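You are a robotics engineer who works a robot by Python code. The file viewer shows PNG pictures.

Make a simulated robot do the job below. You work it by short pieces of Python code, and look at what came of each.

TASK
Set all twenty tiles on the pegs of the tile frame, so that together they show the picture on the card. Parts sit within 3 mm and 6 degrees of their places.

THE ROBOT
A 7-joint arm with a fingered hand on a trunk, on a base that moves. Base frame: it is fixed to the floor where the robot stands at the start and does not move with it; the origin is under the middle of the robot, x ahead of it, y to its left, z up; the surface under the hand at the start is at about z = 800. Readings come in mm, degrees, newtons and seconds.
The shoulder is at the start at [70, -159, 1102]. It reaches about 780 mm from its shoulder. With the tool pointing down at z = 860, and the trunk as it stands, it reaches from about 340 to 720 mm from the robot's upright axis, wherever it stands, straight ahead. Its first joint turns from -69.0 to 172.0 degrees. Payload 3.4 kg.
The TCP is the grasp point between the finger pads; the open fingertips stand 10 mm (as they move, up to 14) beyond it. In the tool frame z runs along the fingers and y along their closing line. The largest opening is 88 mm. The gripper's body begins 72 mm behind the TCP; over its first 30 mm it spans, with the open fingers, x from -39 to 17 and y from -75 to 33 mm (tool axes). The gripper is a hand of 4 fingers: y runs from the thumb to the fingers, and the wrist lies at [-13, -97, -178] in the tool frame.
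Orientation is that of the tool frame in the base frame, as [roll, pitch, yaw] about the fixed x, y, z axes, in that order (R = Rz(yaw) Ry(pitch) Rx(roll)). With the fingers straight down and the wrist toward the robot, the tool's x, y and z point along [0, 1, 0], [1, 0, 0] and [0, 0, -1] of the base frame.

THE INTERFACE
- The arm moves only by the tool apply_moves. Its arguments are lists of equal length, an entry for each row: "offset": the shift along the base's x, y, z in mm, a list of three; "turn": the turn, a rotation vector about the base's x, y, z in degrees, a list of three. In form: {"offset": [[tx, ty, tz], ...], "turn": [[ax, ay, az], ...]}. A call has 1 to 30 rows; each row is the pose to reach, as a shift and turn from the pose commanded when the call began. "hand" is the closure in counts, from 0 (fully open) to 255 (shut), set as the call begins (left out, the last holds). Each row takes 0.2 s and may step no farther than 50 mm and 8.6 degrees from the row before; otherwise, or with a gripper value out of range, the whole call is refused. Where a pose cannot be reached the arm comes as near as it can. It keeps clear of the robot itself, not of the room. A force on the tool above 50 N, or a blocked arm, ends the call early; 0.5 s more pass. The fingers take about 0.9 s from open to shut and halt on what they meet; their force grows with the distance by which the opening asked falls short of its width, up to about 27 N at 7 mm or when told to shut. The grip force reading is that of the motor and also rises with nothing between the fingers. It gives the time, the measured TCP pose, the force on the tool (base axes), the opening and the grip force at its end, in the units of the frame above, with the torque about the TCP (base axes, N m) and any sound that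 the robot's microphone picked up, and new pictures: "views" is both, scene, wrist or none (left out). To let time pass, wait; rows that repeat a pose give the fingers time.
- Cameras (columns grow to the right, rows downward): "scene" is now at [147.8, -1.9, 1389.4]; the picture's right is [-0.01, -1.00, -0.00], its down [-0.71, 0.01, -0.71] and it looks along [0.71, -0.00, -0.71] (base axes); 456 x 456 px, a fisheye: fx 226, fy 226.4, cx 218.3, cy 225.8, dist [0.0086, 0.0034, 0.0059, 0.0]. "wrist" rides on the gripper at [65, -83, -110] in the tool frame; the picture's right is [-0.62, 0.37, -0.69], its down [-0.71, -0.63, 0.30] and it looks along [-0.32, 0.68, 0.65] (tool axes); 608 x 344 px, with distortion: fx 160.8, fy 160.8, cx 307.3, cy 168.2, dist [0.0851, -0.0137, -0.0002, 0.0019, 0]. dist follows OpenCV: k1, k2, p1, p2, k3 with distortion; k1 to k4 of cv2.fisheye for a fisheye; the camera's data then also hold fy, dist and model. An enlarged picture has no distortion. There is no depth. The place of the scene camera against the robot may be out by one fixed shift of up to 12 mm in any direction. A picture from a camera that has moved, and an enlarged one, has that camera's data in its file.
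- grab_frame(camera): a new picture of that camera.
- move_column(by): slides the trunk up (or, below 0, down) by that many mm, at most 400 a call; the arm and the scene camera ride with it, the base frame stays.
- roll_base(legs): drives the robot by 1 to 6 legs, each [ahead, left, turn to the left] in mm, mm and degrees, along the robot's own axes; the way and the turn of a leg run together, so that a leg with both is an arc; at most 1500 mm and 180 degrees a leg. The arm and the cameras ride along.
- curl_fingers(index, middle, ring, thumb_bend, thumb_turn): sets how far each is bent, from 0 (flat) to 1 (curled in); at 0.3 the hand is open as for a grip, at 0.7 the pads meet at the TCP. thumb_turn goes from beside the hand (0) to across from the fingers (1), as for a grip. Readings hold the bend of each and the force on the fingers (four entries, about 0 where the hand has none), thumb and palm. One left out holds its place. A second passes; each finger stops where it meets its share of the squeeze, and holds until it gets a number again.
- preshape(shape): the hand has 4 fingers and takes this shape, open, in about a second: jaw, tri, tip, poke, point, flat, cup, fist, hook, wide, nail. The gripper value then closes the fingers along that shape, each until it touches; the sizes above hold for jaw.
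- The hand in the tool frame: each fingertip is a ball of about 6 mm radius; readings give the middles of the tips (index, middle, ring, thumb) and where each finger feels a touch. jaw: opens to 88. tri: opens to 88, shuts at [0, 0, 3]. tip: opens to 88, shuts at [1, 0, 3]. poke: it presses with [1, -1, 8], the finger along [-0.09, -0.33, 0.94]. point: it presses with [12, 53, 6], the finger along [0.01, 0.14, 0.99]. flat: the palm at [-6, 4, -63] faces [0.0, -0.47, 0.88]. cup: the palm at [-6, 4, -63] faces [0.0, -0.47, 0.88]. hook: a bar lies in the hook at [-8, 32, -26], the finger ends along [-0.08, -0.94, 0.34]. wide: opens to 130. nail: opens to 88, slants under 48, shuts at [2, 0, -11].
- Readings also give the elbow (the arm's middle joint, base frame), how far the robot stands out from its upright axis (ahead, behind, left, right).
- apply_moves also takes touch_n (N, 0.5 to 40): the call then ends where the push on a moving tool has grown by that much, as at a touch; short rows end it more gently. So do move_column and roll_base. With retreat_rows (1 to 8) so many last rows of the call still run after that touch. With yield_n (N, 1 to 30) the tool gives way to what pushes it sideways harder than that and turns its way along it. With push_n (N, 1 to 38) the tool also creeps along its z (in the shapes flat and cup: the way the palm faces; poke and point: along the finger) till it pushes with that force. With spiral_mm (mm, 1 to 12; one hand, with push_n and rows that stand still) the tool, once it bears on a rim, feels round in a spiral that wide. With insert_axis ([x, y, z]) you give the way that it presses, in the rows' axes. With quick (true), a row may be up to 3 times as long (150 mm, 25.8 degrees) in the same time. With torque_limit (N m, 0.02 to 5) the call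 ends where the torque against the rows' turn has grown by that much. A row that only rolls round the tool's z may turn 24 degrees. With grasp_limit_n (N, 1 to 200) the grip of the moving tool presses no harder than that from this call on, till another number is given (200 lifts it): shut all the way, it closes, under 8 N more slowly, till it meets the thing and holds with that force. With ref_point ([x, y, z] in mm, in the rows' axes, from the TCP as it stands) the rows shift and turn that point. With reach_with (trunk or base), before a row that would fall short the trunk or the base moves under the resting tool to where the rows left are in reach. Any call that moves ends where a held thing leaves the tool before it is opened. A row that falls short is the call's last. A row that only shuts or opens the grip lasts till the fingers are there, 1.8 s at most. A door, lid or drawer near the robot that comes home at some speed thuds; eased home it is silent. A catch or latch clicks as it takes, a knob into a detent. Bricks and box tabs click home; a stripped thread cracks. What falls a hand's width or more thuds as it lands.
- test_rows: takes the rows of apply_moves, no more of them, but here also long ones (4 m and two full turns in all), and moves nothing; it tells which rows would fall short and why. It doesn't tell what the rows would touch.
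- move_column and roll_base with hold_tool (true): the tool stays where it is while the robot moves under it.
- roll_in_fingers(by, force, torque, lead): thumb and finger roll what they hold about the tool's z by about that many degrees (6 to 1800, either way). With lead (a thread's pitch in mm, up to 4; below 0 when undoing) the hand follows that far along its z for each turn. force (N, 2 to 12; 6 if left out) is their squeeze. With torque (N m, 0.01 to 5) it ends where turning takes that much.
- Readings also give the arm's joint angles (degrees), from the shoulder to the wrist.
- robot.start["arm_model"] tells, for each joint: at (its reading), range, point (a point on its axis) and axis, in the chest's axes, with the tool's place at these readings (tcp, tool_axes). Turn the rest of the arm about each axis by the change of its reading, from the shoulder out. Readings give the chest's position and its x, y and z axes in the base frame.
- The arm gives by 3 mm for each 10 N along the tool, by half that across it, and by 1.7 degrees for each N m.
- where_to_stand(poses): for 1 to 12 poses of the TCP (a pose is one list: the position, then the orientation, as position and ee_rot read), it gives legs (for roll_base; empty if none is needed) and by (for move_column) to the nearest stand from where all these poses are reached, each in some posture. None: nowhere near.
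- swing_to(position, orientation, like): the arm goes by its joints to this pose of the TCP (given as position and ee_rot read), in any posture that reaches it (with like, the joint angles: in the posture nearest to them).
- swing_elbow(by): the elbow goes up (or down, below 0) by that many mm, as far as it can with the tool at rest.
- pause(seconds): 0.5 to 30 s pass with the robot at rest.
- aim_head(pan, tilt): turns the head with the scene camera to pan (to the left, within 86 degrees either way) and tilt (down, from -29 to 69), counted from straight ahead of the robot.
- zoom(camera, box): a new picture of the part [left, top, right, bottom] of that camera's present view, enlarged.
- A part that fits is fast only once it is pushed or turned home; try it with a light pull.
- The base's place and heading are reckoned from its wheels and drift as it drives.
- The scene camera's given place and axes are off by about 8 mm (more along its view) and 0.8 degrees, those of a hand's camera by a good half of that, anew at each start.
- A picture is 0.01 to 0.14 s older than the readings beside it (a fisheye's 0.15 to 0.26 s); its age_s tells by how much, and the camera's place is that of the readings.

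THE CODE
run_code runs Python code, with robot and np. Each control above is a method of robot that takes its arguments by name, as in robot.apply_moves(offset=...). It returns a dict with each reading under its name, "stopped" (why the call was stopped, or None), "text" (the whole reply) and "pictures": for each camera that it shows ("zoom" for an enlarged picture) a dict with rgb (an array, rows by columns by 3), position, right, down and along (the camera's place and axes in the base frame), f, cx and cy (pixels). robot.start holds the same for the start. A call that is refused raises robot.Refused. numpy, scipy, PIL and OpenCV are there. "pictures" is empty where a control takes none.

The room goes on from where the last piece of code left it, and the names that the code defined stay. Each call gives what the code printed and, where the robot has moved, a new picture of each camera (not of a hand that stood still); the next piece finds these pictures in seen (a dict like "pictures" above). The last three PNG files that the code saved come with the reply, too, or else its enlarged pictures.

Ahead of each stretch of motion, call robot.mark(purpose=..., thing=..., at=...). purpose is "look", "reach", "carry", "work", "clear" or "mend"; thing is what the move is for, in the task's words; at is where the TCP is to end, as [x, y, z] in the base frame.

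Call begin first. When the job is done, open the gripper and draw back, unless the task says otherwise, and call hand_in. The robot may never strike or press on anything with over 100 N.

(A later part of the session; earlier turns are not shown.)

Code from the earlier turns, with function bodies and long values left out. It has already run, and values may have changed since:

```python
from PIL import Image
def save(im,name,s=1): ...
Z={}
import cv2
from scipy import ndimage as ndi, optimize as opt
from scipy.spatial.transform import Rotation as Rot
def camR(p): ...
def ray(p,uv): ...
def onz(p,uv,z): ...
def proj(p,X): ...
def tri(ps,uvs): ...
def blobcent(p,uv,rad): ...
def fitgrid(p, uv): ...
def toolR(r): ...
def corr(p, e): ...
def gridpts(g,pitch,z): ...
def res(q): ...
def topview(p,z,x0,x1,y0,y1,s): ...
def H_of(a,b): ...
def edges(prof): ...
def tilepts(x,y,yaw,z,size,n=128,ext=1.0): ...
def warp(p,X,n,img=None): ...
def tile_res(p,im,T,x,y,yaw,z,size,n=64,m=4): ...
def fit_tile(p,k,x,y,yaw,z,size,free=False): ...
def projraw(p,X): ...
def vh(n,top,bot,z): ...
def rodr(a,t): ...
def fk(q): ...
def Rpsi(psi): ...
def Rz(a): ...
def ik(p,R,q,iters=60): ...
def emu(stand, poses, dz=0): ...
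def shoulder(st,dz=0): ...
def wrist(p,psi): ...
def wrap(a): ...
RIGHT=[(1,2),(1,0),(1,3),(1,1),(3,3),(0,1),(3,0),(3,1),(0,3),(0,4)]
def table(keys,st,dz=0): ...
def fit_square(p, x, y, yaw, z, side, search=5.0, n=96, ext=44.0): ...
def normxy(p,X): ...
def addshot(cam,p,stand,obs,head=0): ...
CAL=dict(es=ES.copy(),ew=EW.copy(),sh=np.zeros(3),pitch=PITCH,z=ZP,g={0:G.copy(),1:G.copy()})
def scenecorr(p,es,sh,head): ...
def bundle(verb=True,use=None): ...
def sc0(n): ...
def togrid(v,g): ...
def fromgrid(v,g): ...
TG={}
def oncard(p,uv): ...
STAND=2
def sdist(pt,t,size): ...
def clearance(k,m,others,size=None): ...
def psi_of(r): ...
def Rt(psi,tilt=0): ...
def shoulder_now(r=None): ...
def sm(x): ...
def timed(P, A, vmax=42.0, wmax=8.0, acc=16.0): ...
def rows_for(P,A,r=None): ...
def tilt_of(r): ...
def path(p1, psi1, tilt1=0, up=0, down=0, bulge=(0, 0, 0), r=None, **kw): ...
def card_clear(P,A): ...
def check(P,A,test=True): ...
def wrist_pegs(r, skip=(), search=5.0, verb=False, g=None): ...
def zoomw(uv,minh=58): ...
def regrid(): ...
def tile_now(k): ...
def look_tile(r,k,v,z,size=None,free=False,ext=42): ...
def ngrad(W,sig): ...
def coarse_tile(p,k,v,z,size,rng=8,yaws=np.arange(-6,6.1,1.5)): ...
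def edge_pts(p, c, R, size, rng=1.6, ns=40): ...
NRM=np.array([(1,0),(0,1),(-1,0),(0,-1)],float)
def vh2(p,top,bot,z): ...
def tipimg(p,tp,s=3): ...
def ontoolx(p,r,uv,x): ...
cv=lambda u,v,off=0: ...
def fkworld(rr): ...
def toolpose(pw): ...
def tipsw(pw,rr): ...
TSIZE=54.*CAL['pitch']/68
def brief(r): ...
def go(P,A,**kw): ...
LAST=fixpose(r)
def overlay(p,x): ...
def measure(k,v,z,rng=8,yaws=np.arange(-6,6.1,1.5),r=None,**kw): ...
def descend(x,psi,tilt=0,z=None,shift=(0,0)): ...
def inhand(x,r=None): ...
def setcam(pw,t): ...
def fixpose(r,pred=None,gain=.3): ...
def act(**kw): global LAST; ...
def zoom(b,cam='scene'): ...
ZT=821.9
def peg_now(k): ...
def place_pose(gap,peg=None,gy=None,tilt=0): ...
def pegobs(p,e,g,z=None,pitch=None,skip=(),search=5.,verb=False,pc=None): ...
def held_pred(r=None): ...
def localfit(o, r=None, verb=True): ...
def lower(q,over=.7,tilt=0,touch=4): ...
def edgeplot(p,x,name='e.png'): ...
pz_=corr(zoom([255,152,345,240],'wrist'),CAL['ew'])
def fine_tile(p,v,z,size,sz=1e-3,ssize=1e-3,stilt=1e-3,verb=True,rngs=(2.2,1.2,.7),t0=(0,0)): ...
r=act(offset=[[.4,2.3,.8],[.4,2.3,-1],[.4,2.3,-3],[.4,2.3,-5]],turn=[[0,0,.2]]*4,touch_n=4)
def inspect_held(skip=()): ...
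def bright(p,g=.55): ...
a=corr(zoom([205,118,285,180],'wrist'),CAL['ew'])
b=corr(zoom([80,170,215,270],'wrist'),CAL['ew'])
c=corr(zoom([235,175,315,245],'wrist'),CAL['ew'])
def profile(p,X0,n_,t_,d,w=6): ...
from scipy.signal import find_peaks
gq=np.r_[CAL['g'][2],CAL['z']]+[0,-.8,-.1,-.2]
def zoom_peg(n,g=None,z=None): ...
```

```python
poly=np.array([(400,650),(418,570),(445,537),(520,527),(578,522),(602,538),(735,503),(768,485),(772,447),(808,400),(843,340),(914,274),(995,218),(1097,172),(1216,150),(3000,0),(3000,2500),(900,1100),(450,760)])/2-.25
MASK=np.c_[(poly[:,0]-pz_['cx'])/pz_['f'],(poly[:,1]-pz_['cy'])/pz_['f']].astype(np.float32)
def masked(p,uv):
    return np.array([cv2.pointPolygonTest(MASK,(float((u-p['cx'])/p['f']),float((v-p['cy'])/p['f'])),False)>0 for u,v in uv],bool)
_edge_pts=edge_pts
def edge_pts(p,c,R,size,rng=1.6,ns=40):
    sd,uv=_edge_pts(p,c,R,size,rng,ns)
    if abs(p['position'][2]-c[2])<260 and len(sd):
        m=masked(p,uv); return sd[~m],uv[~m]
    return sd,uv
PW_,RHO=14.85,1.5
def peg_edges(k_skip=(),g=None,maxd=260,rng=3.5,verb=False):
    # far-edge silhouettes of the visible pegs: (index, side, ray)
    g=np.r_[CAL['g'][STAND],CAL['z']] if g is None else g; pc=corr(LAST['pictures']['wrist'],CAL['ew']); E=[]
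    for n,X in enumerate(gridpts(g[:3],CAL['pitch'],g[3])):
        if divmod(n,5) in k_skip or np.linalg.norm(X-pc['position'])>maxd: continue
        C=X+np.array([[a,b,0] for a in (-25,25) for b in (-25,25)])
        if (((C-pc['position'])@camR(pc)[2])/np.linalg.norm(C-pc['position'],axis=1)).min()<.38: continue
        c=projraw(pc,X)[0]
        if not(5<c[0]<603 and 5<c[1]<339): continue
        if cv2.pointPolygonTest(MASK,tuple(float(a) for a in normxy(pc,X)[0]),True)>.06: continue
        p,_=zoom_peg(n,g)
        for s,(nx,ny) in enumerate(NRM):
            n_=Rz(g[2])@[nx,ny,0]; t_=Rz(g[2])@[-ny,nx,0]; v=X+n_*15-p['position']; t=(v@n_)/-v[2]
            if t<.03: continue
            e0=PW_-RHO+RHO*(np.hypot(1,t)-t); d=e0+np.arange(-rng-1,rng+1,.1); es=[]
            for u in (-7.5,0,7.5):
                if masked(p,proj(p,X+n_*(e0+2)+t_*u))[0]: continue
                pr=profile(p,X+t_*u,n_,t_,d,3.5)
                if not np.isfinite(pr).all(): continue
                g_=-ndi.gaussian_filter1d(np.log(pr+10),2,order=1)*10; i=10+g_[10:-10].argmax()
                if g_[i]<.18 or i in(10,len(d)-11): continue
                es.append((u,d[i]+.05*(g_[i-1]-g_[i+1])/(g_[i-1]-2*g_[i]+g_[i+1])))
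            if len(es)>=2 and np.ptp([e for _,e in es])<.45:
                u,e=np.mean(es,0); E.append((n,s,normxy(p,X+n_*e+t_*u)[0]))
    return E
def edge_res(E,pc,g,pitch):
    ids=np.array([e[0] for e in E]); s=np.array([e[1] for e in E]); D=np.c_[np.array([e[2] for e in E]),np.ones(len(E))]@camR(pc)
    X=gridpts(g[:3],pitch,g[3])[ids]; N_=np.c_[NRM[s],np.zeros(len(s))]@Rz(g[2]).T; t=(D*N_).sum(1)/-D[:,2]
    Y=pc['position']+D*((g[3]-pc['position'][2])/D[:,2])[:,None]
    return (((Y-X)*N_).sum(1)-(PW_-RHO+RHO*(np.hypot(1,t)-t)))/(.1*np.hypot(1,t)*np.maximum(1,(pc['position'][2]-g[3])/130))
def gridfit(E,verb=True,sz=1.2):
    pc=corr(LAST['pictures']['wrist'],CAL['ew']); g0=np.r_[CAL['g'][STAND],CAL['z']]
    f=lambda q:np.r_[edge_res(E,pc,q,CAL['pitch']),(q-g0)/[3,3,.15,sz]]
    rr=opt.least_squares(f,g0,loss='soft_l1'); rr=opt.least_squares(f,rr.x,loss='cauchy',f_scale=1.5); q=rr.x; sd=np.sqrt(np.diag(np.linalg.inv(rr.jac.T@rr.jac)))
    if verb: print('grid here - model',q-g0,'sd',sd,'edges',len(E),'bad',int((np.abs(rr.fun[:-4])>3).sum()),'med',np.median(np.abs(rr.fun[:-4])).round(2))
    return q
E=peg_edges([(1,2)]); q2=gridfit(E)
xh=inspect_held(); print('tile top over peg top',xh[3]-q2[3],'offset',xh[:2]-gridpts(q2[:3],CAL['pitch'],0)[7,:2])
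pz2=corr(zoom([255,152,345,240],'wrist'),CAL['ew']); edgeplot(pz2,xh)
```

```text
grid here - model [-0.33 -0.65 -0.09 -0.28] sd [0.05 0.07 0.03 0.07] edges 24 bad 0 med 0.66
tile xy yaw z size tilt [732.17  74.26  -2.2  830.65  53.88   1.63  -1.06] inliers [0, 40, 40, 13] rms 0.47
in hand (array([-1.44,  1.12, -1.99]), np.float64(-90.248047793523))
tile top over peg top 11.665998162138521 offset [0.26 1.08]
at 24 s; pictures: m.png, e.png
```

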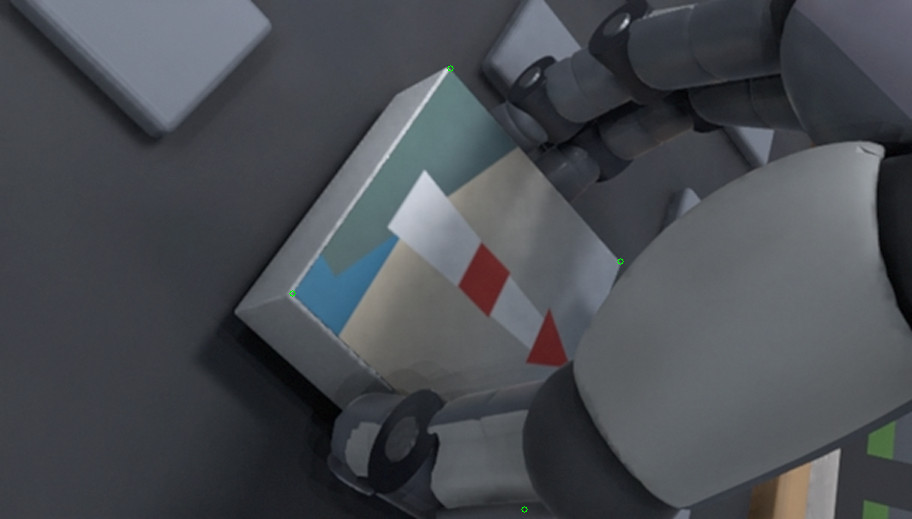

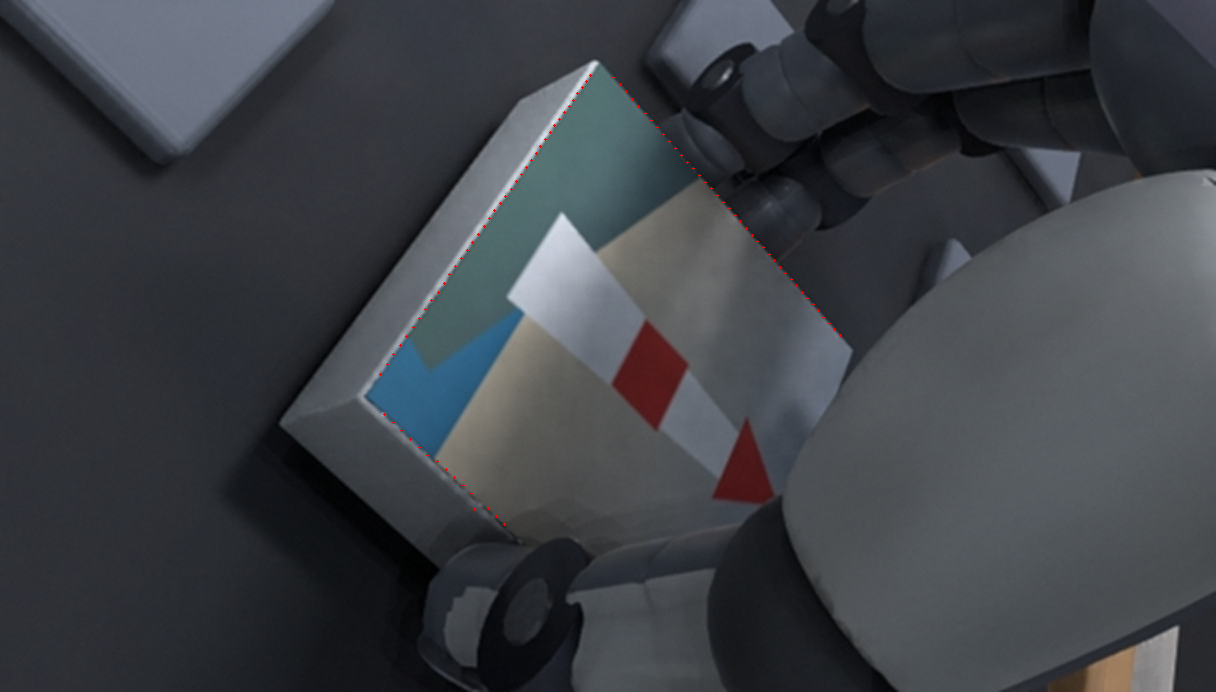

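```python
def scn(p,head=59.4): return scenecorr(p,CAL['es'],CAL['sh'],head)
def scene_tile(k,v,z,rng=10,yaws=np.arange(-6,6.1,1.5),verb=True,head=59.4,**kw):
    Sx=robot.grab_frame(camera='scene')['pictures']['scene']; u=projraw(scn(Sx,head),[v[0],v[1],z])[0]
    p=scn(zoom([u[0]-25,u[1]-25,u[0]+25,u[1]+25]),head); v,s=coarse_tile(p,k,v,z,TSIZE,rng,yaws); return fine_tile(p,v,z,TSIZE,verb=verb,rngs=(2,1.2),**kw)+(p,)
X=onz(scn(Z['rt']),np.array([(127,268),(43,225),(106,177),(189,221)])/2-.25,ZT); print(X,X.mean(0))
NOW={}
for k in [(3,1),(3,0),(0,4),(0,3),(0,1),(1,0)]:
    v=tile_now(k) if k!=(3,1) else np.r_[X.mean(0)[:2],145]
    x_,inl,p_=scene_tile(k,v,ZT); NOW[k]=x_[:3]; print(k,x_[:3]-v)
TG[3,1]=togrid(NOW[3,1],CAL['g'][2])
def table(keys,Sx):
    print('shoulder',Sx)
    for k in keys:
        t=tile_now(k); g=peg_now(k); s=''
        for m in (0,90,180,-90):
            a=wrap(t[2]+m); b=wrap(CAL['g'][STAND][2]+m)
            s+=' | pick %4d (%3d) place %4d (%3d)'%(a,np.linalg.norm(wrist([t[0],t[1],821],a)-Sx),b,np.linalg.norm(wrist([g[0],g[1],828],b)-Sx))
        print(k,s)
table(RIGHT[1:],shoulder_now())
```

```text
[[ 940.55 -230.56  821.9 ]
 [ 969.6  -188.43  821.9 ]
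 [1011.54 -220.14  821.9 ]
 [ 979.92 -262.06  821.9 ]] [ 975.4 -225.3  821.9]
tile xy yaw z size tilt [ 977.38 -225.51  143.48  821.9    53.88   -0.      0.  ] inliers [34, 37, 0, 0] rms 4.94
(3, 1) [ 1.98 -0.22 -1.52]
tile xy yaw z size tilt [ 899.52 -359.01   32.92  821.9    53.88    0.      0.  ] inliers [0, 4, 40, 0] rms 3.52
(3, 0) [-1.22  0.36 -0.59]
tile xy yaw z size tilt [ 944.48 -454.85   88.32  821.9    53.88    0.      0.  ] inliers [0, 3, 12, 0] rms 4.1
(0, 4) [-0.75  0.58 -0.1 ]
tile xy yaw z size tilt [ 854.3  -444.57 -173.97  821.9    53.88    0.      0.  ] inliers [39, 34, 0, 0] rms 4.75
(0, 3) [-1.1   0.78 -0.28]
tile xy yaw z size tilt [ 767.13 -420.42 -105.31  821.9    53.88    0.      0.  ] inliers [24, 0, 20, 10] rms 2.5
(0, 1) [-1.47  0.97 -0.43]
tile xy yaw z size tilt [ 799.92 -320.64  -81.01  821.9    53.88    0.      0.  ] inliers [11, 1, 0, 12] rms 3.72
(1, 0) [-1.5   0.8  -0.49]
shoulder [ 324.67 -230.2  1103.13]
(1, 0)  | pick  -80 (460) place   -2 (542) | pick    9 (414) place   87 (551) | pick   99 (547) place  177 (686) | pick -170 (583) place  -92 (678)
(1, 3)  | pick  -91 (468) place   -2 (394) | pick   -1 (376) place   87 (447) | pick   88 (492) place  177 (567) | pick  178 (565) place  -92 (527)
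(1, 1)  | pick   -7 (473) place   -2 (488) | pick   82 (569) place   87 (510) | pick  172 (665) place  177 (641) | pick  -97 (585) place  -92 (625)
(3, 3)  | pick  176 (628) place   -2 (305) | pick  -93 (530) place   87 (328) | pick   -3 (438) place  177 (454) | pick   86 (552) place  -92 (438)
(0, 1)  | pick -104 (477) place   -2 (533) | pick  -14 (403) place   87 (565) | pick   75 (528) place  177 (695) | pick  165 (587) place  -92 (668)
(3, 0)  | pick   33 (547) place   -2 (481) | pick  123 (679) place   87 (460) | pick -146 (661) place  177 (596) | pick  -56 (525) place  -92 (612)
(3, 1)  | pick  143 (746) place   -2 (419) | pick -126 (713) place   87 (409) | pick  -36 (579) place  177 (544) | pick   53 (619) place  -92 (552)
(0, 3)  | pick -173 (662) place   -2 (448) | pick  -83 (531) place   87 (509) | pick    6 (507) place  177 (627) | pick   96 (643) place  -92 (578)
(0, 4)  | pick   88 (715) place   -2 (416) | pick  178 (756) place   87 (493) | pick  -91 (632) place  177 (601) | pick   -1 (582) place  -92 (540)
at 24 s; pictures: 200_zoom.png, 202_zoom.png, 204_zoom.png
```

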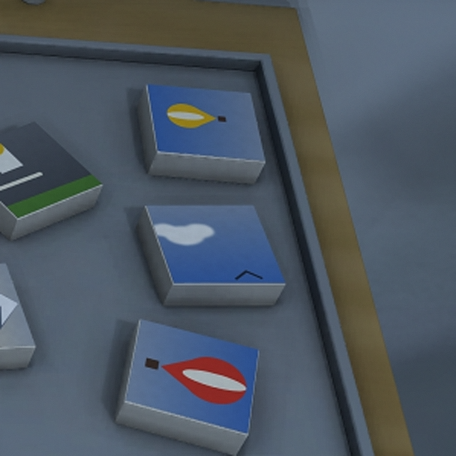

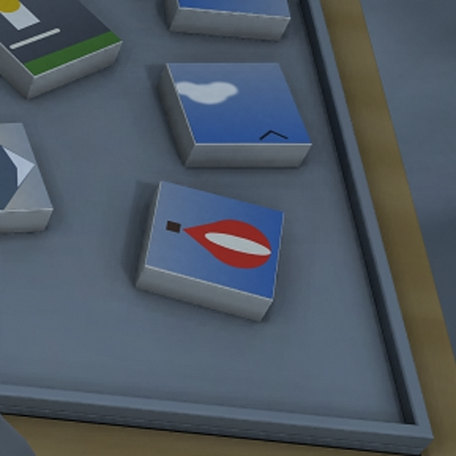

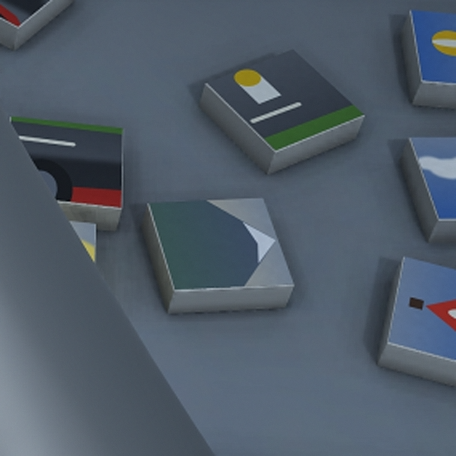

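```python
def cnt(w): return int(round(255*(1-w/87.2)))
def with_release(P,A,first=(0,0,0)):
    p0=np.array(LAST['position']); return np.vstack([p0+first,P]),np.vstack([[psi_of(LAST),tilt_of(LAST)],A])
robot.mark(purpose='clear',thing='the lighthouse tile',at=[738,35,868])
P,A=path([738,35,868],80,up=30); P,A=with_release(P,A); print(np.c_[P,A])
r=go(P,A,hand=cnt(65),views='both')
PLACED={(1,2):None}
E=peg_edges(PLACED); q=gridfit(E)
def check_placed(k,q,verb=True):
    pg=gridpts(q[:3],CAL['pitch'],q[3])[k[0]*5+k[1]]
    x,inl,p=measure(k,[pg[0],pg[1],q[2]],q[3]+10.3,rng=5,yaws=[-3,-1.5,0,1.5,3],sz=4,stilt=2,verb=False)
    d=Rz(-q[2])@[x[0]-pg[0],x[1]-pg[1],x[3]-q[3]]; print(k,'offset, height over peg',d,'yaw %.1f'%(x[2]-q[2]),'tilt',x[5:],inl); return np.r_[d,x[2]-q[2]],p,x
d,p,x=check_placed((1,2),q); PLACED[1,2]=d
save(bright(p,.7),'m.png',2)
```

```text
[[730.71  73.19 828.65  88.05  -0.25]
 [730.71  73.19 840.13  88.05  -0.25]
 [732.06  66.1  860.39  86.56  -0.2 ]
 [736.02  45.37 865.46  82.19  -0.07]
 [738.    35.   868.    80.     0.  ]]
None t 25.9 pos [737.6  34.6 867.8] psi 80.2 tilt -0.2 F [-0.5, 0.2, -0.6] w 65.1 0.0 q [ 132   21  -31   91   75  -41 -116] elbow z 1256.4
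grid here - model [ 0.55  0.44 -0.1   0.72] sd [0.05 0.11 0.03 0.12] edges 21 bad 0 med 0.56
(1, 2) offset, height over peg [ 1.44 -8.22 10.95] yaw -2.4 tilt [ 7.62 -0.91] [40, 40, 40, 15]
at 26 s; pictures: scene, wrist, m.png
```

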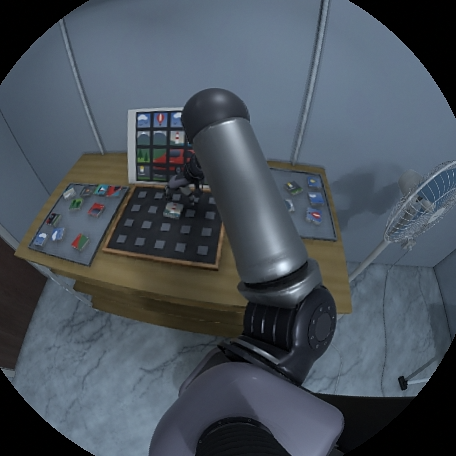

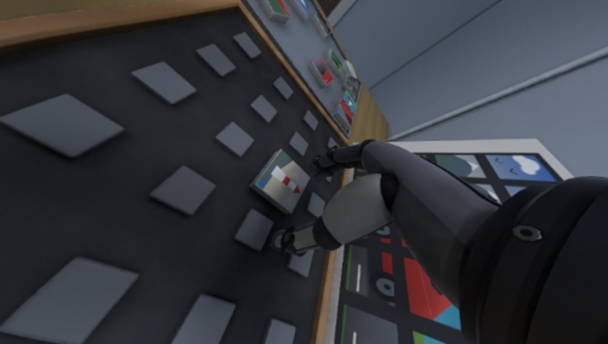

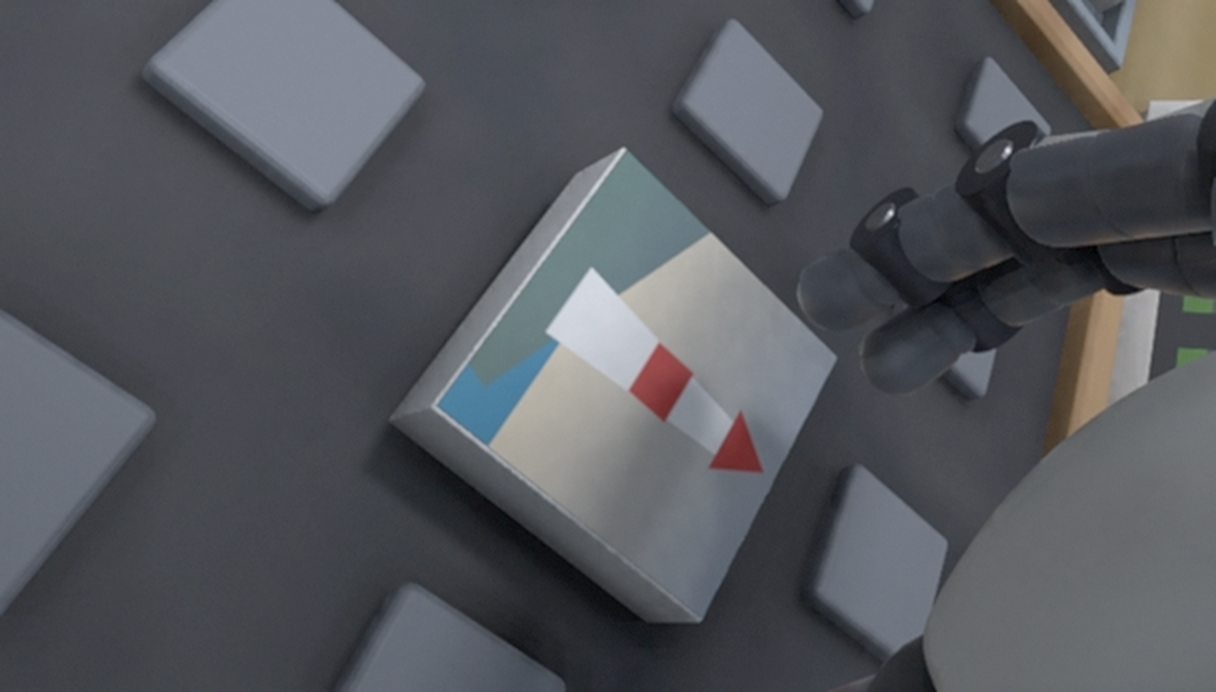

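```python
print(r['text'])
pt_=corr(zoom([235,138,330,228],'wrist'),CAL['ew'])
for kw in [dict(sz=10,stilt=10)]:
    x,_=fine_tile(pt_,x[:3],x[3],TSIZE,t0=x[5:],**kw)
pg=gridpts(q[:3],CAL['pitch'],q[3])[7]; print(x[[0,1,3]]-pg)
edgeplot(pt_,x)
ps_=scn(zoom([150,185,205,240])); save(bright(ps_,.7),'s.png',2)
```

```text
time: 25.9
position: [736.4, 33.2, 867.8]
ee_rot: [-179.8, 0.2, 170.2]
contact_force: [-0.5, 0.2, -0.6]
wrist_torque: [0.01, 0.0, -0.03]
grip_width: 65.1
gripper_force: 0.0
shape: tri
bend: [0.41, 0.4, 0.96, 0.41, 0.99]
finger forces: [0.0, 0.0, 0.0, 0.1, 0.0, 0.1]
fingertips: [[6.4, 38.3, 4.0], [-6.9, 38.5, 2.9], [-21.5, -5.9, -46.7], [0.2, -39.1, 1.8]]
joint angles: [131.6, 21.1, -31.3, 90.7, 75.0, -41.3, -115.7]
elbow: [528.8, -107.7, 1256.4]
joints allow a turn about the tool's z of: [200.0, -90.0]
trunk travel left (down, up): [-726.0, 114.0]
robot x, y, heading: [151.5, -207.1, 59.4]
stands out: [569.0, 254.0, 251.0, 472.0]
chest position: [153.3, -209.7, 1103.4]
chest axes: [[0.509, 0.8608, -0.0006], [-0.8608, 0.509, 0.0015], [0.0016, -0.0002, 1.0]]
head pan, tilt: [-52.0, 51.9]
stops so far: 1
tile xy yaw z size tilt [733.37  64.59  -4.08 831.95  53.88   8.97  -0.01] inliers [40, 40, 40, 34] rms 0.46
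[ 0.58 -9.67 11.97]
at 26 s; pictures: e.png, s.png
```

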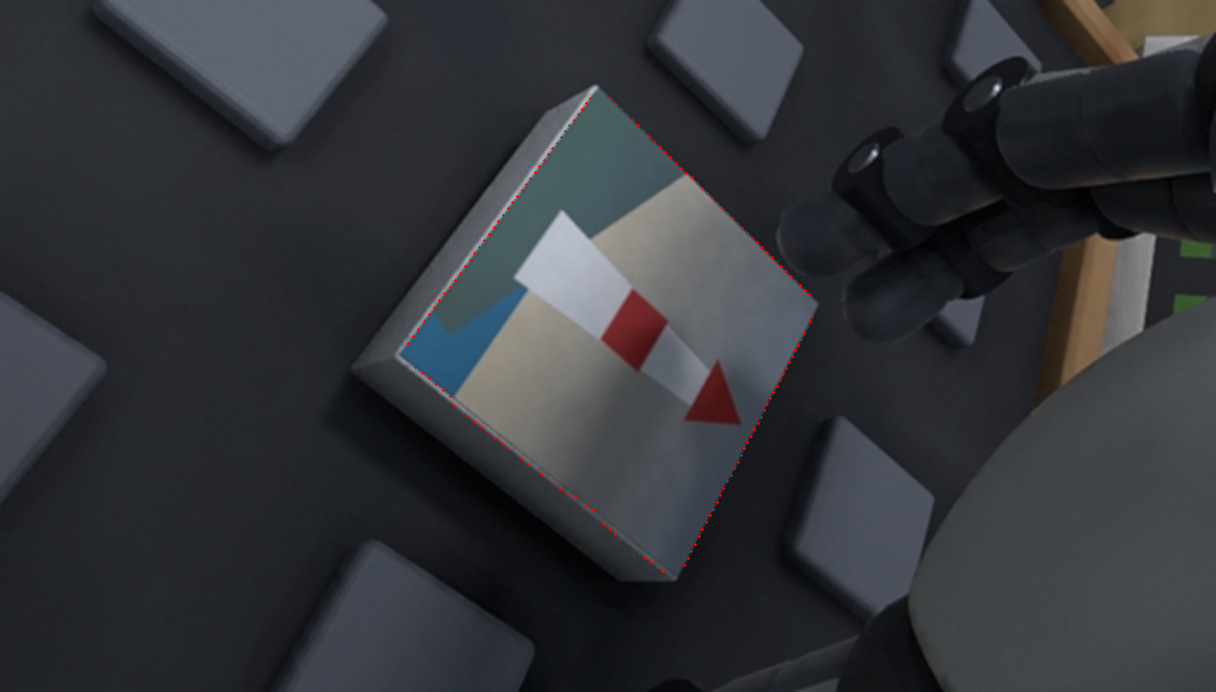

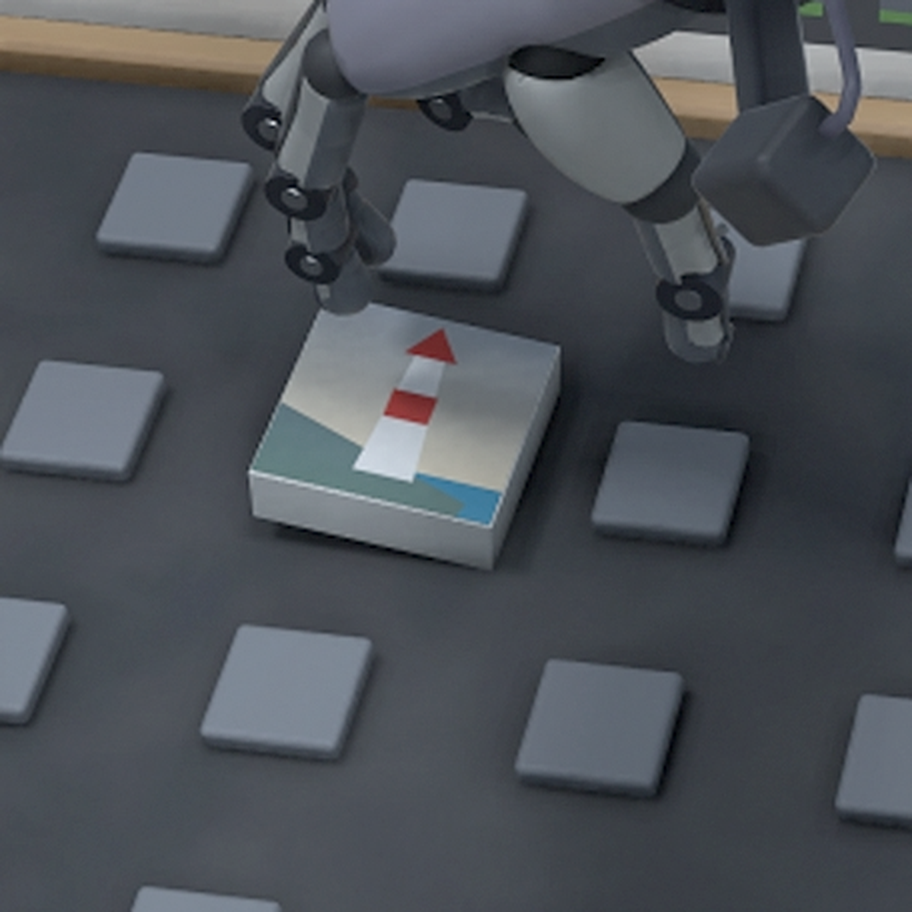

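```python
# tie the scene zoom to the same pegs
def scene_edges(p,g,ids,rng=3):
    E=[]
    for n in ids:
        X=gridpts(g[:3],CAL['pitch'],g[3])[n]
        for s,(nx,ny) in enumerate(NRM):
            n_=Rz(g[2])@[nx,ny,0]; t_=Rz(g[2])@[-ny,nx,0]; v=X+n_*15-p['position']; t=(v@n_)/-v[2]
            if t<.03: continue
            e0=PW_-RHO+RHO*(np.hypot(1,t)-t); d=e0+np.arange(-rng-1,rng+1,.1); pr=profile(p,X,n_,t_,d,9)
            if not np.isfinite(pr).all(): continue
            g_=-ndi.gaussian_filter1d(pr,3,order=1); i=10+g_[10:-10].argmax(); E.append((n,s,normxy(p,X+n_*d[i])[0])); print(divmod(n,5),s,round(d[i]-e0,2),end='; ')
    return E
Es=scene_edges(ps_,q,[1,6,8,12,13])
rr=opt.least_squares(lambda d:edge_res(Es,dict(ps_,position=ps_['position']+[d[0],d[1],0]),q,CAL['pitch']),[0,0.]); print(rr.x)
ps2=dict(ps_,position=ps_['position']+[rr.x[0],rr.x[1],0])
for nm,a_,b_ in [('BL top',(249,470),(597,87)),('BR top',(494,524),(401,354)),('TR top',(560,346),(678,579)),('BL bot',(253,516),(549,108)),('BR bot',(492,569),(353,370)),('TR bot',(561,392),(620,580))]:
    X,e=tri([ps2,pt_],[np.array(a_)/2-.25,np.array(b_)/2-.25]); print(nm,X-pg,np.round(e,2))
# frame floor from its inner corners
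pcw=corr(r['pictures']['wrist'],CAL['ew'])
a=corr(zoom([215,0,275,45],'wrist'),CAL['ew']); save(bright(a),'a.png',2)
b=corr(zoom([150,235,290,344],'wrist'),CAL['ew']); save(bright(b,.45),'b.png',2)
c=corr(zoom([235,165,305,235],'wrist'),CAL['ew']); save(bright(c,.45),'c.png',2)
```

```text
(0, 1) 0 -1.9; (0, 1) 1 0.4; (1, 1) 0 -1.8; (1, 3) 0 -1.3; (1, 3) 1 0.3; (2, 2) 0 -1.6; (2, 2) 1 0.0; (2, 3) 0 -1.3; (2, 3) 1 0.0; [ 1.56 -0.23]
BL top [-24.53  18.1   16.93] [0.12 0.12]
BR top [-29.25 -35.5   11.48] [0.41 0.41]
TR top [ 24.15 -38.94   9.98] [0.09 0.09]
BL bot [-25.27  20.27   2.62] [0.29 0.29]
BR bot [-28.71 -32.61  -5.25] [0.1 0.1]
TR bot [ 24.5  -36.82  -5.95] [0.21 0.21]
at 26 s; pictures: a.png, b.png, c.png
```

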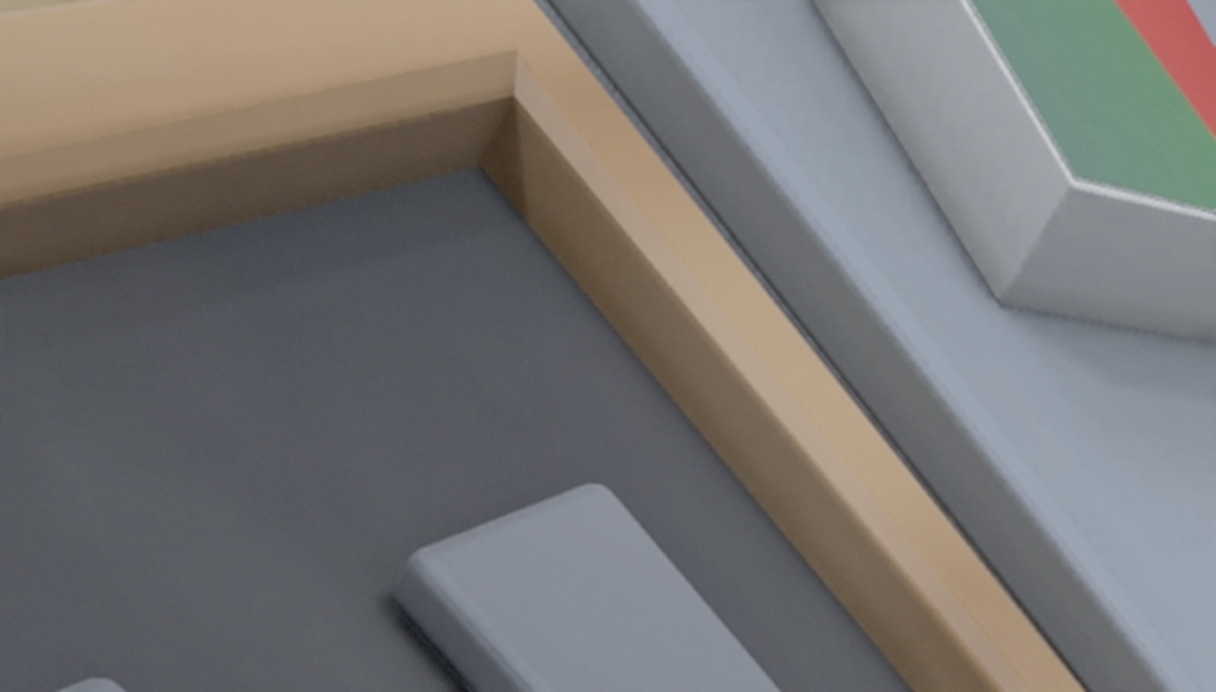

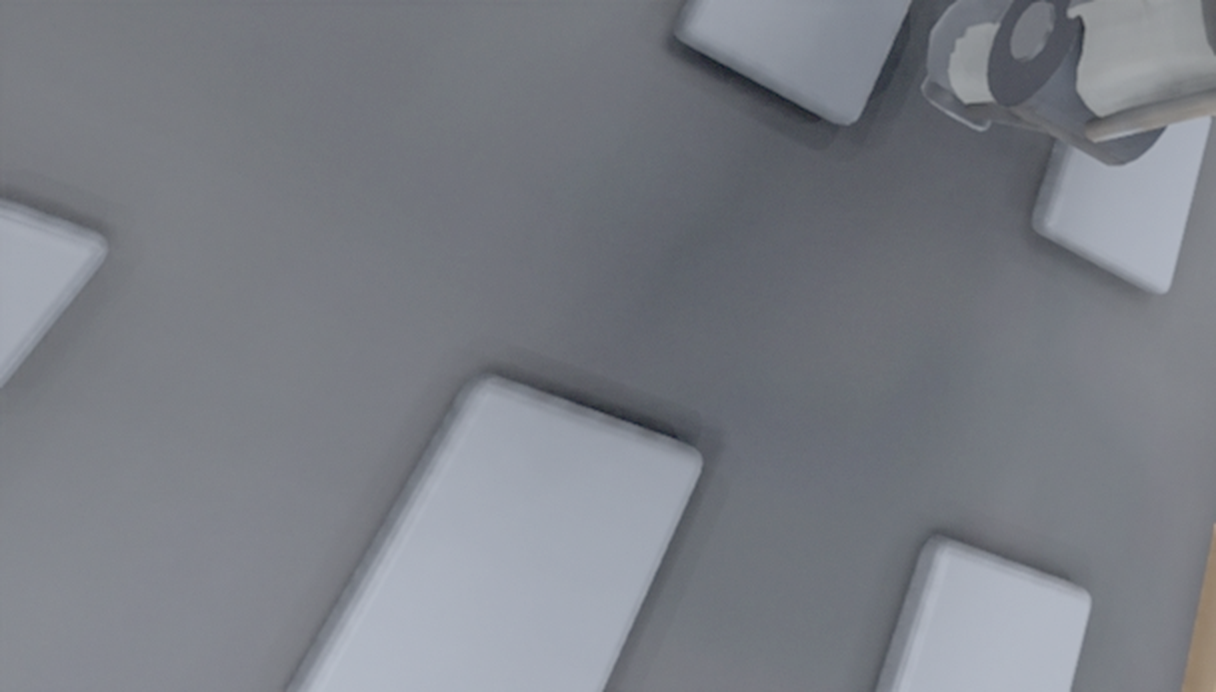

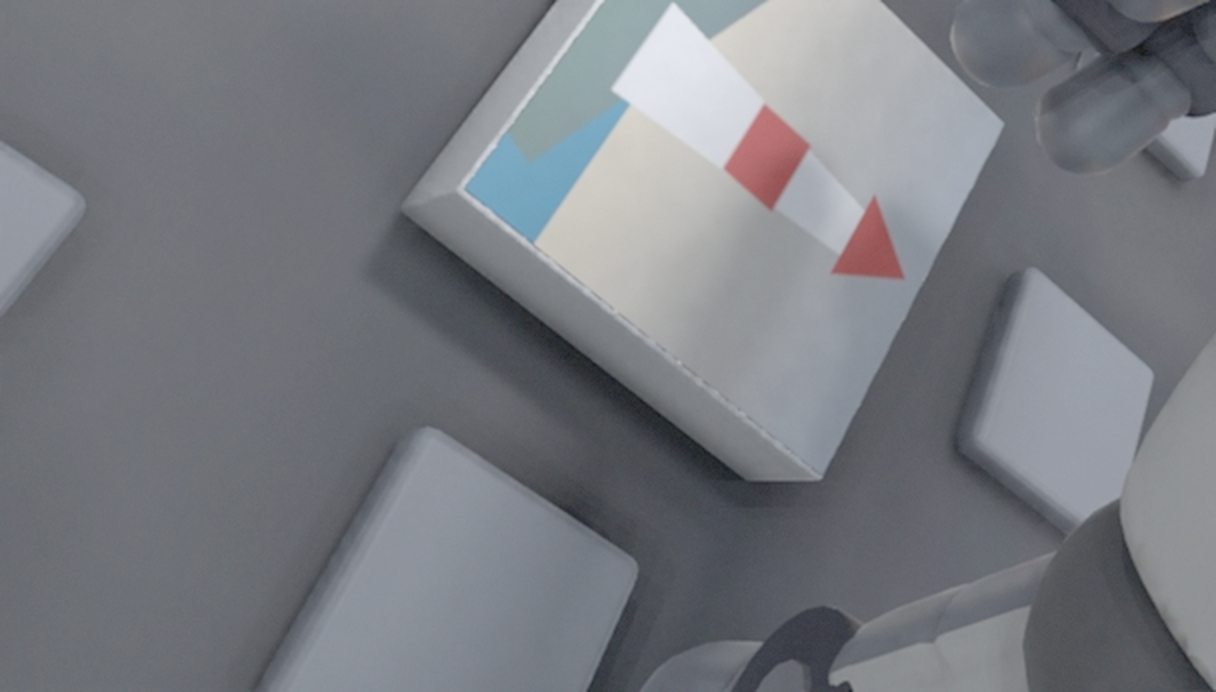

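```python
TSIZE=53.55; PEGH=6.; THICK=15.
robot.mark(purpose='mend',thing='the lighthouse tile',at=(pg+[0,7,6]).round(0).tolist())
gy=q[2]; ey=Rz(gy)@[0,1,0]
p1=pg+ey*-8+[0,0,5.8]; p0=np.array(LAST['position'])
P=np.array([p0+(p1-p0)*[.3,.3,.08],p0+(p1-p0)*[.8,.8,.25],p0+(p1-p0)*[1,1,.45],p0+(p1-p0)*[1,1,.7],p0+(p1-p0)*[1,1,.9],p1])
A=np.c_[psi_of(LAST)+(gy+90-psi_of(LAST))*np.array([.3,.8,1,1,1,1]),np.zeros(6)]
r=go(P,A)
E=peg_edges(PLACED); q=gridfit(E); pg=gridpts(q[:3],CAL['pitch'],q[3])[7]; print(Rz(-gy)@(r['position']-pg))
```

```text
None t 27.5 pos [732.4  66.2 825.9] psi 87.7 tilt 0.1 F [-0.1, -0.1, -0.3] w 65.1 0.0 q [ 122   22  -25   81   74  -43 -118] elbow z 1215.0
grid here - model [-0.87 -0.33 -0.04 -0.05] sd [0.07 0.1  0.04 0.1 ] edges 20 bad 0 med 0.76
[ 1.34 -7.29  6.7 ]
at 27 s; pictures: scene, wrist, 232_zoom.png, 233_zoom.png, 234_zoom.png
```

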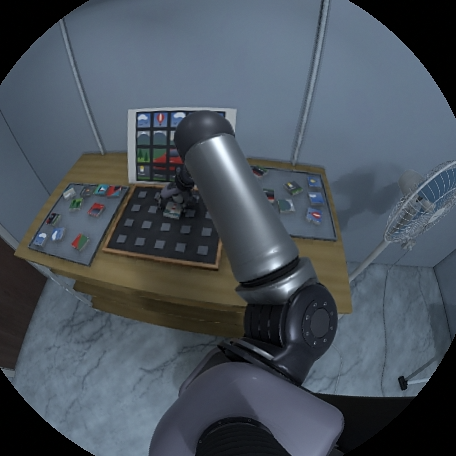

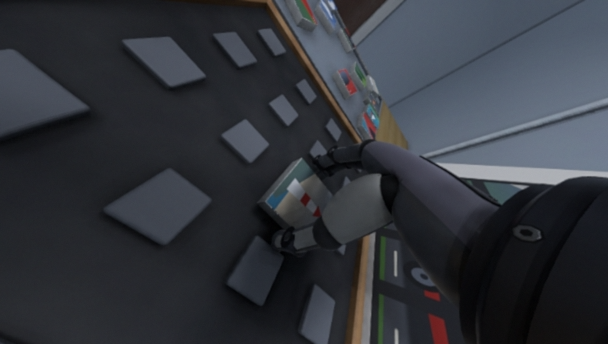

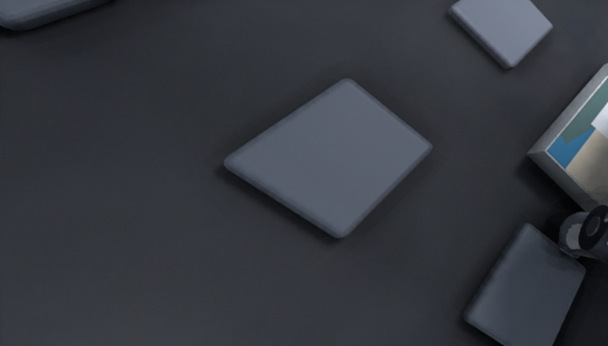

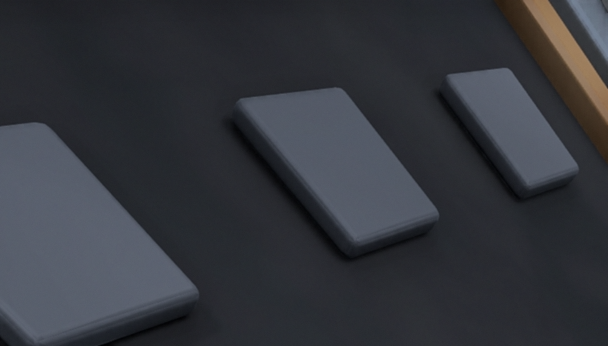

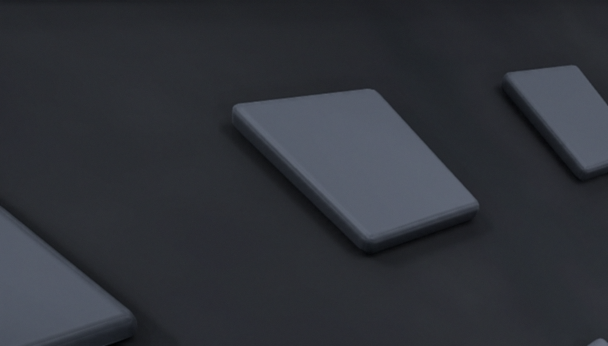

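```python
d=Rz(gy)@[-1.1,15,-.7]
r=act(offset=[(d*f).round(2).tolist() for f in (.25,.5,.7,.85,1)],turn=[[0,0,0]]*5,touch_n=2.5); print(r['finger forces'],r.get('touch'))
E=peg_edges(PLACED); q=gridfit(E); pg=gridpts(q[:3],CAL['pitch'],q[3])[7]; print(Rz(-gy)@(r['position']-pg))
def check_placed(k,q,h=9.,stilt=3):
    pg=gridpts(q[:3],CAL['pitch'],q[3])[k[0]*5+k[1]]
    x,inl,p=measure(k,[pg[0],pg[1],q[2]],q[3]+h,rng=6,yaws=[-3,-1.5,0,1.5,3],sz=4,stilt=stilt,verb=False)
    d=Rz(-q[2])@[x[0]-pg[0],x[1]-pg[1],x[3]-q[3]]; print(k,'offset, height over peg',d,'yaw %.1f'%(x[2]-q[2]),'tilt',x[5:],inl); return np.r_[d,x[2]-q[2]],p,x
d,p,x=check_placed((1,2),q)
```

```text
None t 28.9 pos [732.   81.1 824.6] psi 87.6 tilt 0.1 F [-0.2, 0.4, -0.3] w 65.1 0.0 q [ 120   21  -24   79   74  -43 -115] elbow z 1206.5
[0.0, 0.1, 0.1, 0.1, 0.1, 0.1] None
grid here - model [-0.92 -0.14  0.03  1.34] sd [0.05 0.08 0.03 0.06] edges 24 bad 0 med 0.57
[0.33 7.41 3.96]
(1, 2) offset, height over peg [0.59 1.04 9.26] yaw 0.1 tilt [0.29 0.39] [0, 28, 40, 6]
at 29 s; pictures: scene, wrist, m.png
```

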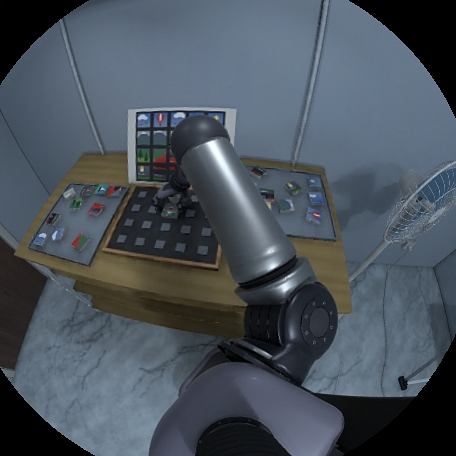

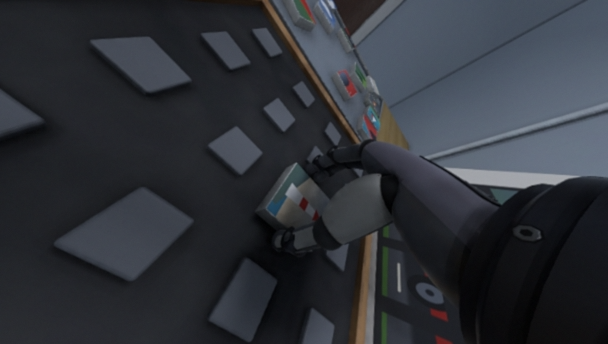

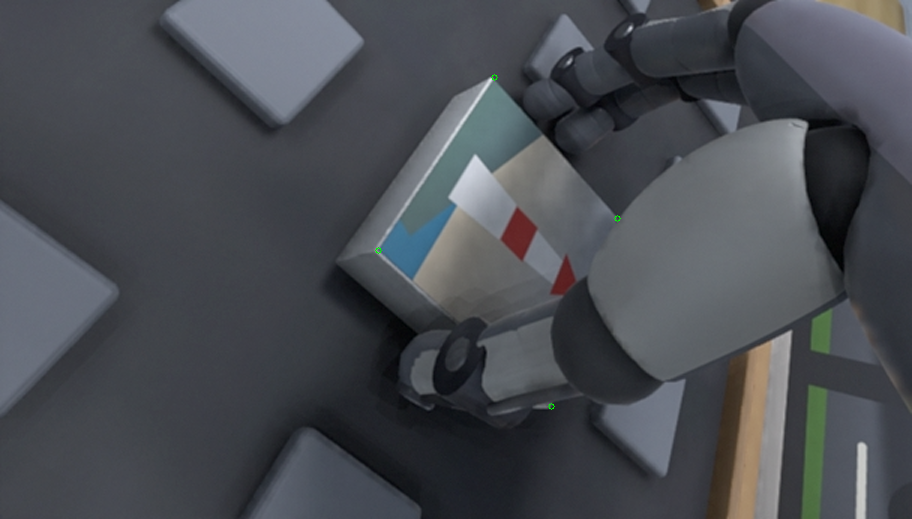

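```python
PLACED[1,2]=d
ZT=822.8; DEPTH=1.7
CMD=dict(p=np.array([732.9,81.2,823.3]),R=toolR(LAST),psi=psi_of(LAST),tilt=0.)
CMD['R']=Rt(CMD['psi'],0)
def tiny(): Image.new('RGB',(8,8)).save('ok.png')
def ease(L,ramp):
    # row-wise progress 0..1 for a way of L full-speed rows
    for n in range(1,80):
        v=np.array([min([1]+[ramp[j] for j in (i,n-1-i) if j<len(ramp)]) for i in range(n)])
        if v.sum()>=L: return np.cumsum(v)/v.sum()
def plan(p1,psi1,tilt1=0,ztr=None,lift=(5,16),land=(.55,.25,.07,0),bulge=(0,0),ramp=(.14,.42,.75,.95),vmax=43,first=None,zin=None):
    p0=CMD['p']; p1=np.array(p1,float); a0=np.array([CMD['psi'],CMD['tilt']]); a1=np.array([psi1,tilt1],float)
    ztr=ztr or 868; zin=zin or min(ztr,p1[2]+24)
    q0=p0+(0 if first is None else np.array(first))
    L=max((np.linalg.norm(p1[:2]-q0[:2])+1.5*np.linalg.norm(bulge))/vmax,np.linalg.norm(a1-a0)/8.4)
    h=ease(L,ramp)
    if len(h)+len(lift)+len(land)-1>30: h=ease(L,(.3,.75))
    n=len(h); P=[];A=[]
    for l in lift: P.append(np.r_[q0[:2],p0[2]+l]); A.append(a0)
    zs=p0[2]+(lift[-1] if len(lift) else 0)
    for i,u in enumerate(h):
        z=zs+(ztr-zs)*(1-(1-min(1,(i+1)/3.5))**2); z+=(zin-ztr)*(1-min(1,(n-1-i)/3.))**2 if n>3 else (zin-z)*u
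        P.append(np.r_[q0[:2]+(p1[:2]-q0[:2])*u+np.array(bulge)*4*u*(1-u),z]); A.append(a0+(a1-a0)*u)
    for l in land: P.append(np.r_[p1[:2],p1[2]+(zin-p1[2])*l]); A.append(a1)
    P=np.array(P);A=np.array(A)
    if len(P)>30 and len(land)==4: return plan(p1,psi1,tilt1,ztr,lift,(.45,.12,0),bulge,ramp,vmax,first,zin)
    return P,A
def rows_for(P,A):
    off=P-CMD['p']; turn=[]
    for a in A:
        rv=Rot.from_matrix(Rt(*a)@CMD['R'].T).as_rotvec(degrees=True); want=a[0]-CMD['psi']
        if abs(want)>150 and rv[2]*want<0: n_=np.linalg.norm(rv); rv=rv/n_*(n_-360)
        turn.append(rv)
    return (off.round(2)+0.).tolist(),(np.array(turn).round(3)+0.).tolist()
def act(**kw):
    global LAST
    kw.setdefault('views','wrist'); r=robot.apply_moves(**kw); off=np.array(kw['offset'],float); i=len(off)-1; end=off[-1]
    pred=CMD['p']+end
    LAST=fixpose(r,None); m=LAST['position'].copy()
    if r['stopped']:
        pts=np.vstack([[0,0,0],off]); best=None
        for j in range(len(off)):
            d=pts[j+1]-pts[j]; u=np.clip((m-CMD['p']-pts[j])@d/max(d@d,1e-9),0,1); c=pts[j]+u*d; e=np.linalg.norm(m-CMD['p']-c)
            if best is None or e<=best[0]: best=(e,j,c)
        _,i,end=best
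    CMD['p']=CMD['p']+end; CMD['R']=Rot.from_rotvec(kw['turn'][i],degrees=True).as_matrix()@CMD['R']
    rr={'ee_rot':Rot.from_matrix(CMD['R']).as_euler('xyz',degrees=True)}
    CMD['psi']+=kw['turn'][i][2]; CMD['psi']+=wrap(psi_of(rr)-CMD['psi']); CMD['tilt']=tilt_of(rr)
    dev=m-CMD['p']; est=CMD['p']+dev*(.6 if np.linalg.norm(dev)<5 else 1); LAST['position']=est; setcam(LAST['pictures']['wrist'],est)
    print(r['stopped'],'t',r['time'],'cmd',CMD['p'].round(1),'dev',dev.round(1),'psi %.1f(%.1f)'%(psi_of(r),CMD['psi']),'F',r['contact_force'],'w',r['grip_width'],r['gripper_force'],'q',np.round(r['joint angles']).astype(int),'elb',r['elbow'][2],'trunk',r['trunk travel left (down, up)'][1])
    return LAST
def grip_pose(k,m,tilt=0,near=None):
    t=tile_now(k); psi=wrap(t[2]+m); ref=CMD['psi'] if near is None else near; psi=ref+wrap(psi-ref)
    return np.array([t[0],t[1],ZT-DEPTH])+Rpsi(psi)@[.3,0,0],psi
NAMES={(0,0):'left cloud and birds',(0,1):'red balloon',(0,2):'middle cloud and birds',(0,3):'bird and small cloud',(0,4):'yellow balloon',(1,0):'first mountain',(1,1):'second mountain',(1,2):'lighthouse',(1,3):'sun',(1,4):'cloud over the sea',(2,0):'trees',(2,1):'car bonnet',(2,2):'windscreen',(2,3):'side window',(2,4):'sailing boat',(3,0):'road post',(3,1):'bumper',(3,2):'front wheel',(3,3):'rear wheel',(3,4):'traffic cone'}
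def nm(k): return 'the %s tile'%NAMES[k]
for k in (3,0),(0,4),(0,3),(0,1),(1,0): TG[k]=(TG[k]+togrid(NOW[k],CAL['g'][2]))/2
k=(1,0); p1,psi=grip_pose(k,90); print(p1,psi)
P,A=plan(p1,psi,first=(0,-5,0),lift=(3,15)); print(np.c_[P,A].round(0).T)
if check(P,A):
    robot.mark(purpose='reach',thing=nm(k),at=p1.round(0).tolist()); r=go(P,A,hand=cnt(67))
    x,inl,p=measure(k,tile_now(k),ZT,rng=6,sz=3); print(inhand(x))
```

```text
[ 800.62 -320.75  821.1 ] 9.239872315666815
[[ 733.  733.  734.  737.  742.  749.  756.  763.  770.  777.  785.  791.  797.  800.  801.  801.  801.  801.  801.]
 [  76.   76.   70.   53.   22.  -18.  -60. -101. -143. -185. -227. -266. -297. -315. -321. -321. -321. -321. -321.]
 [ 826.  838.  853.  863.  867.  868.  868.  868.  868.  868.  868.  868.  865.  858.  845.  834.  827.  823.  821.]
 [  88.   88.   86.   83.   77.   69.   61.   53.   44.   36.   28.   20.   14.   10.    9.    9.    9.    9.    9.]
 [   0.    0.    0.    0.    0.    0.    0.    0.    0.    0.    0.    0.    0.    0.    0.    0.    0.    0.    0.]]
rows 19 wrist dist 386..476 card 82 every row is in reach
None t 33.7 cmd [ 800.6 -320.8  821.1] dev [-0.5  0.   2.2] psi 9.4(9.2) F [-1.1, 0.3, -0.1] w 67.8 0.1 q [ 146   46  -66  100  111  -28 -123] elb 1243.6 trunk 114.0
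tile xy yaw z size tilt [ 798.38 -320.72  -80.67  821.11   53.55    0.     -0.  ] inliers [10, 32, 40, 14] rms 0.47
(array([ 0.32, -1.89,  1.34]), np.float64(-90.07218091046816))
at 34 s; pictures: scene, wrist, m.png
```

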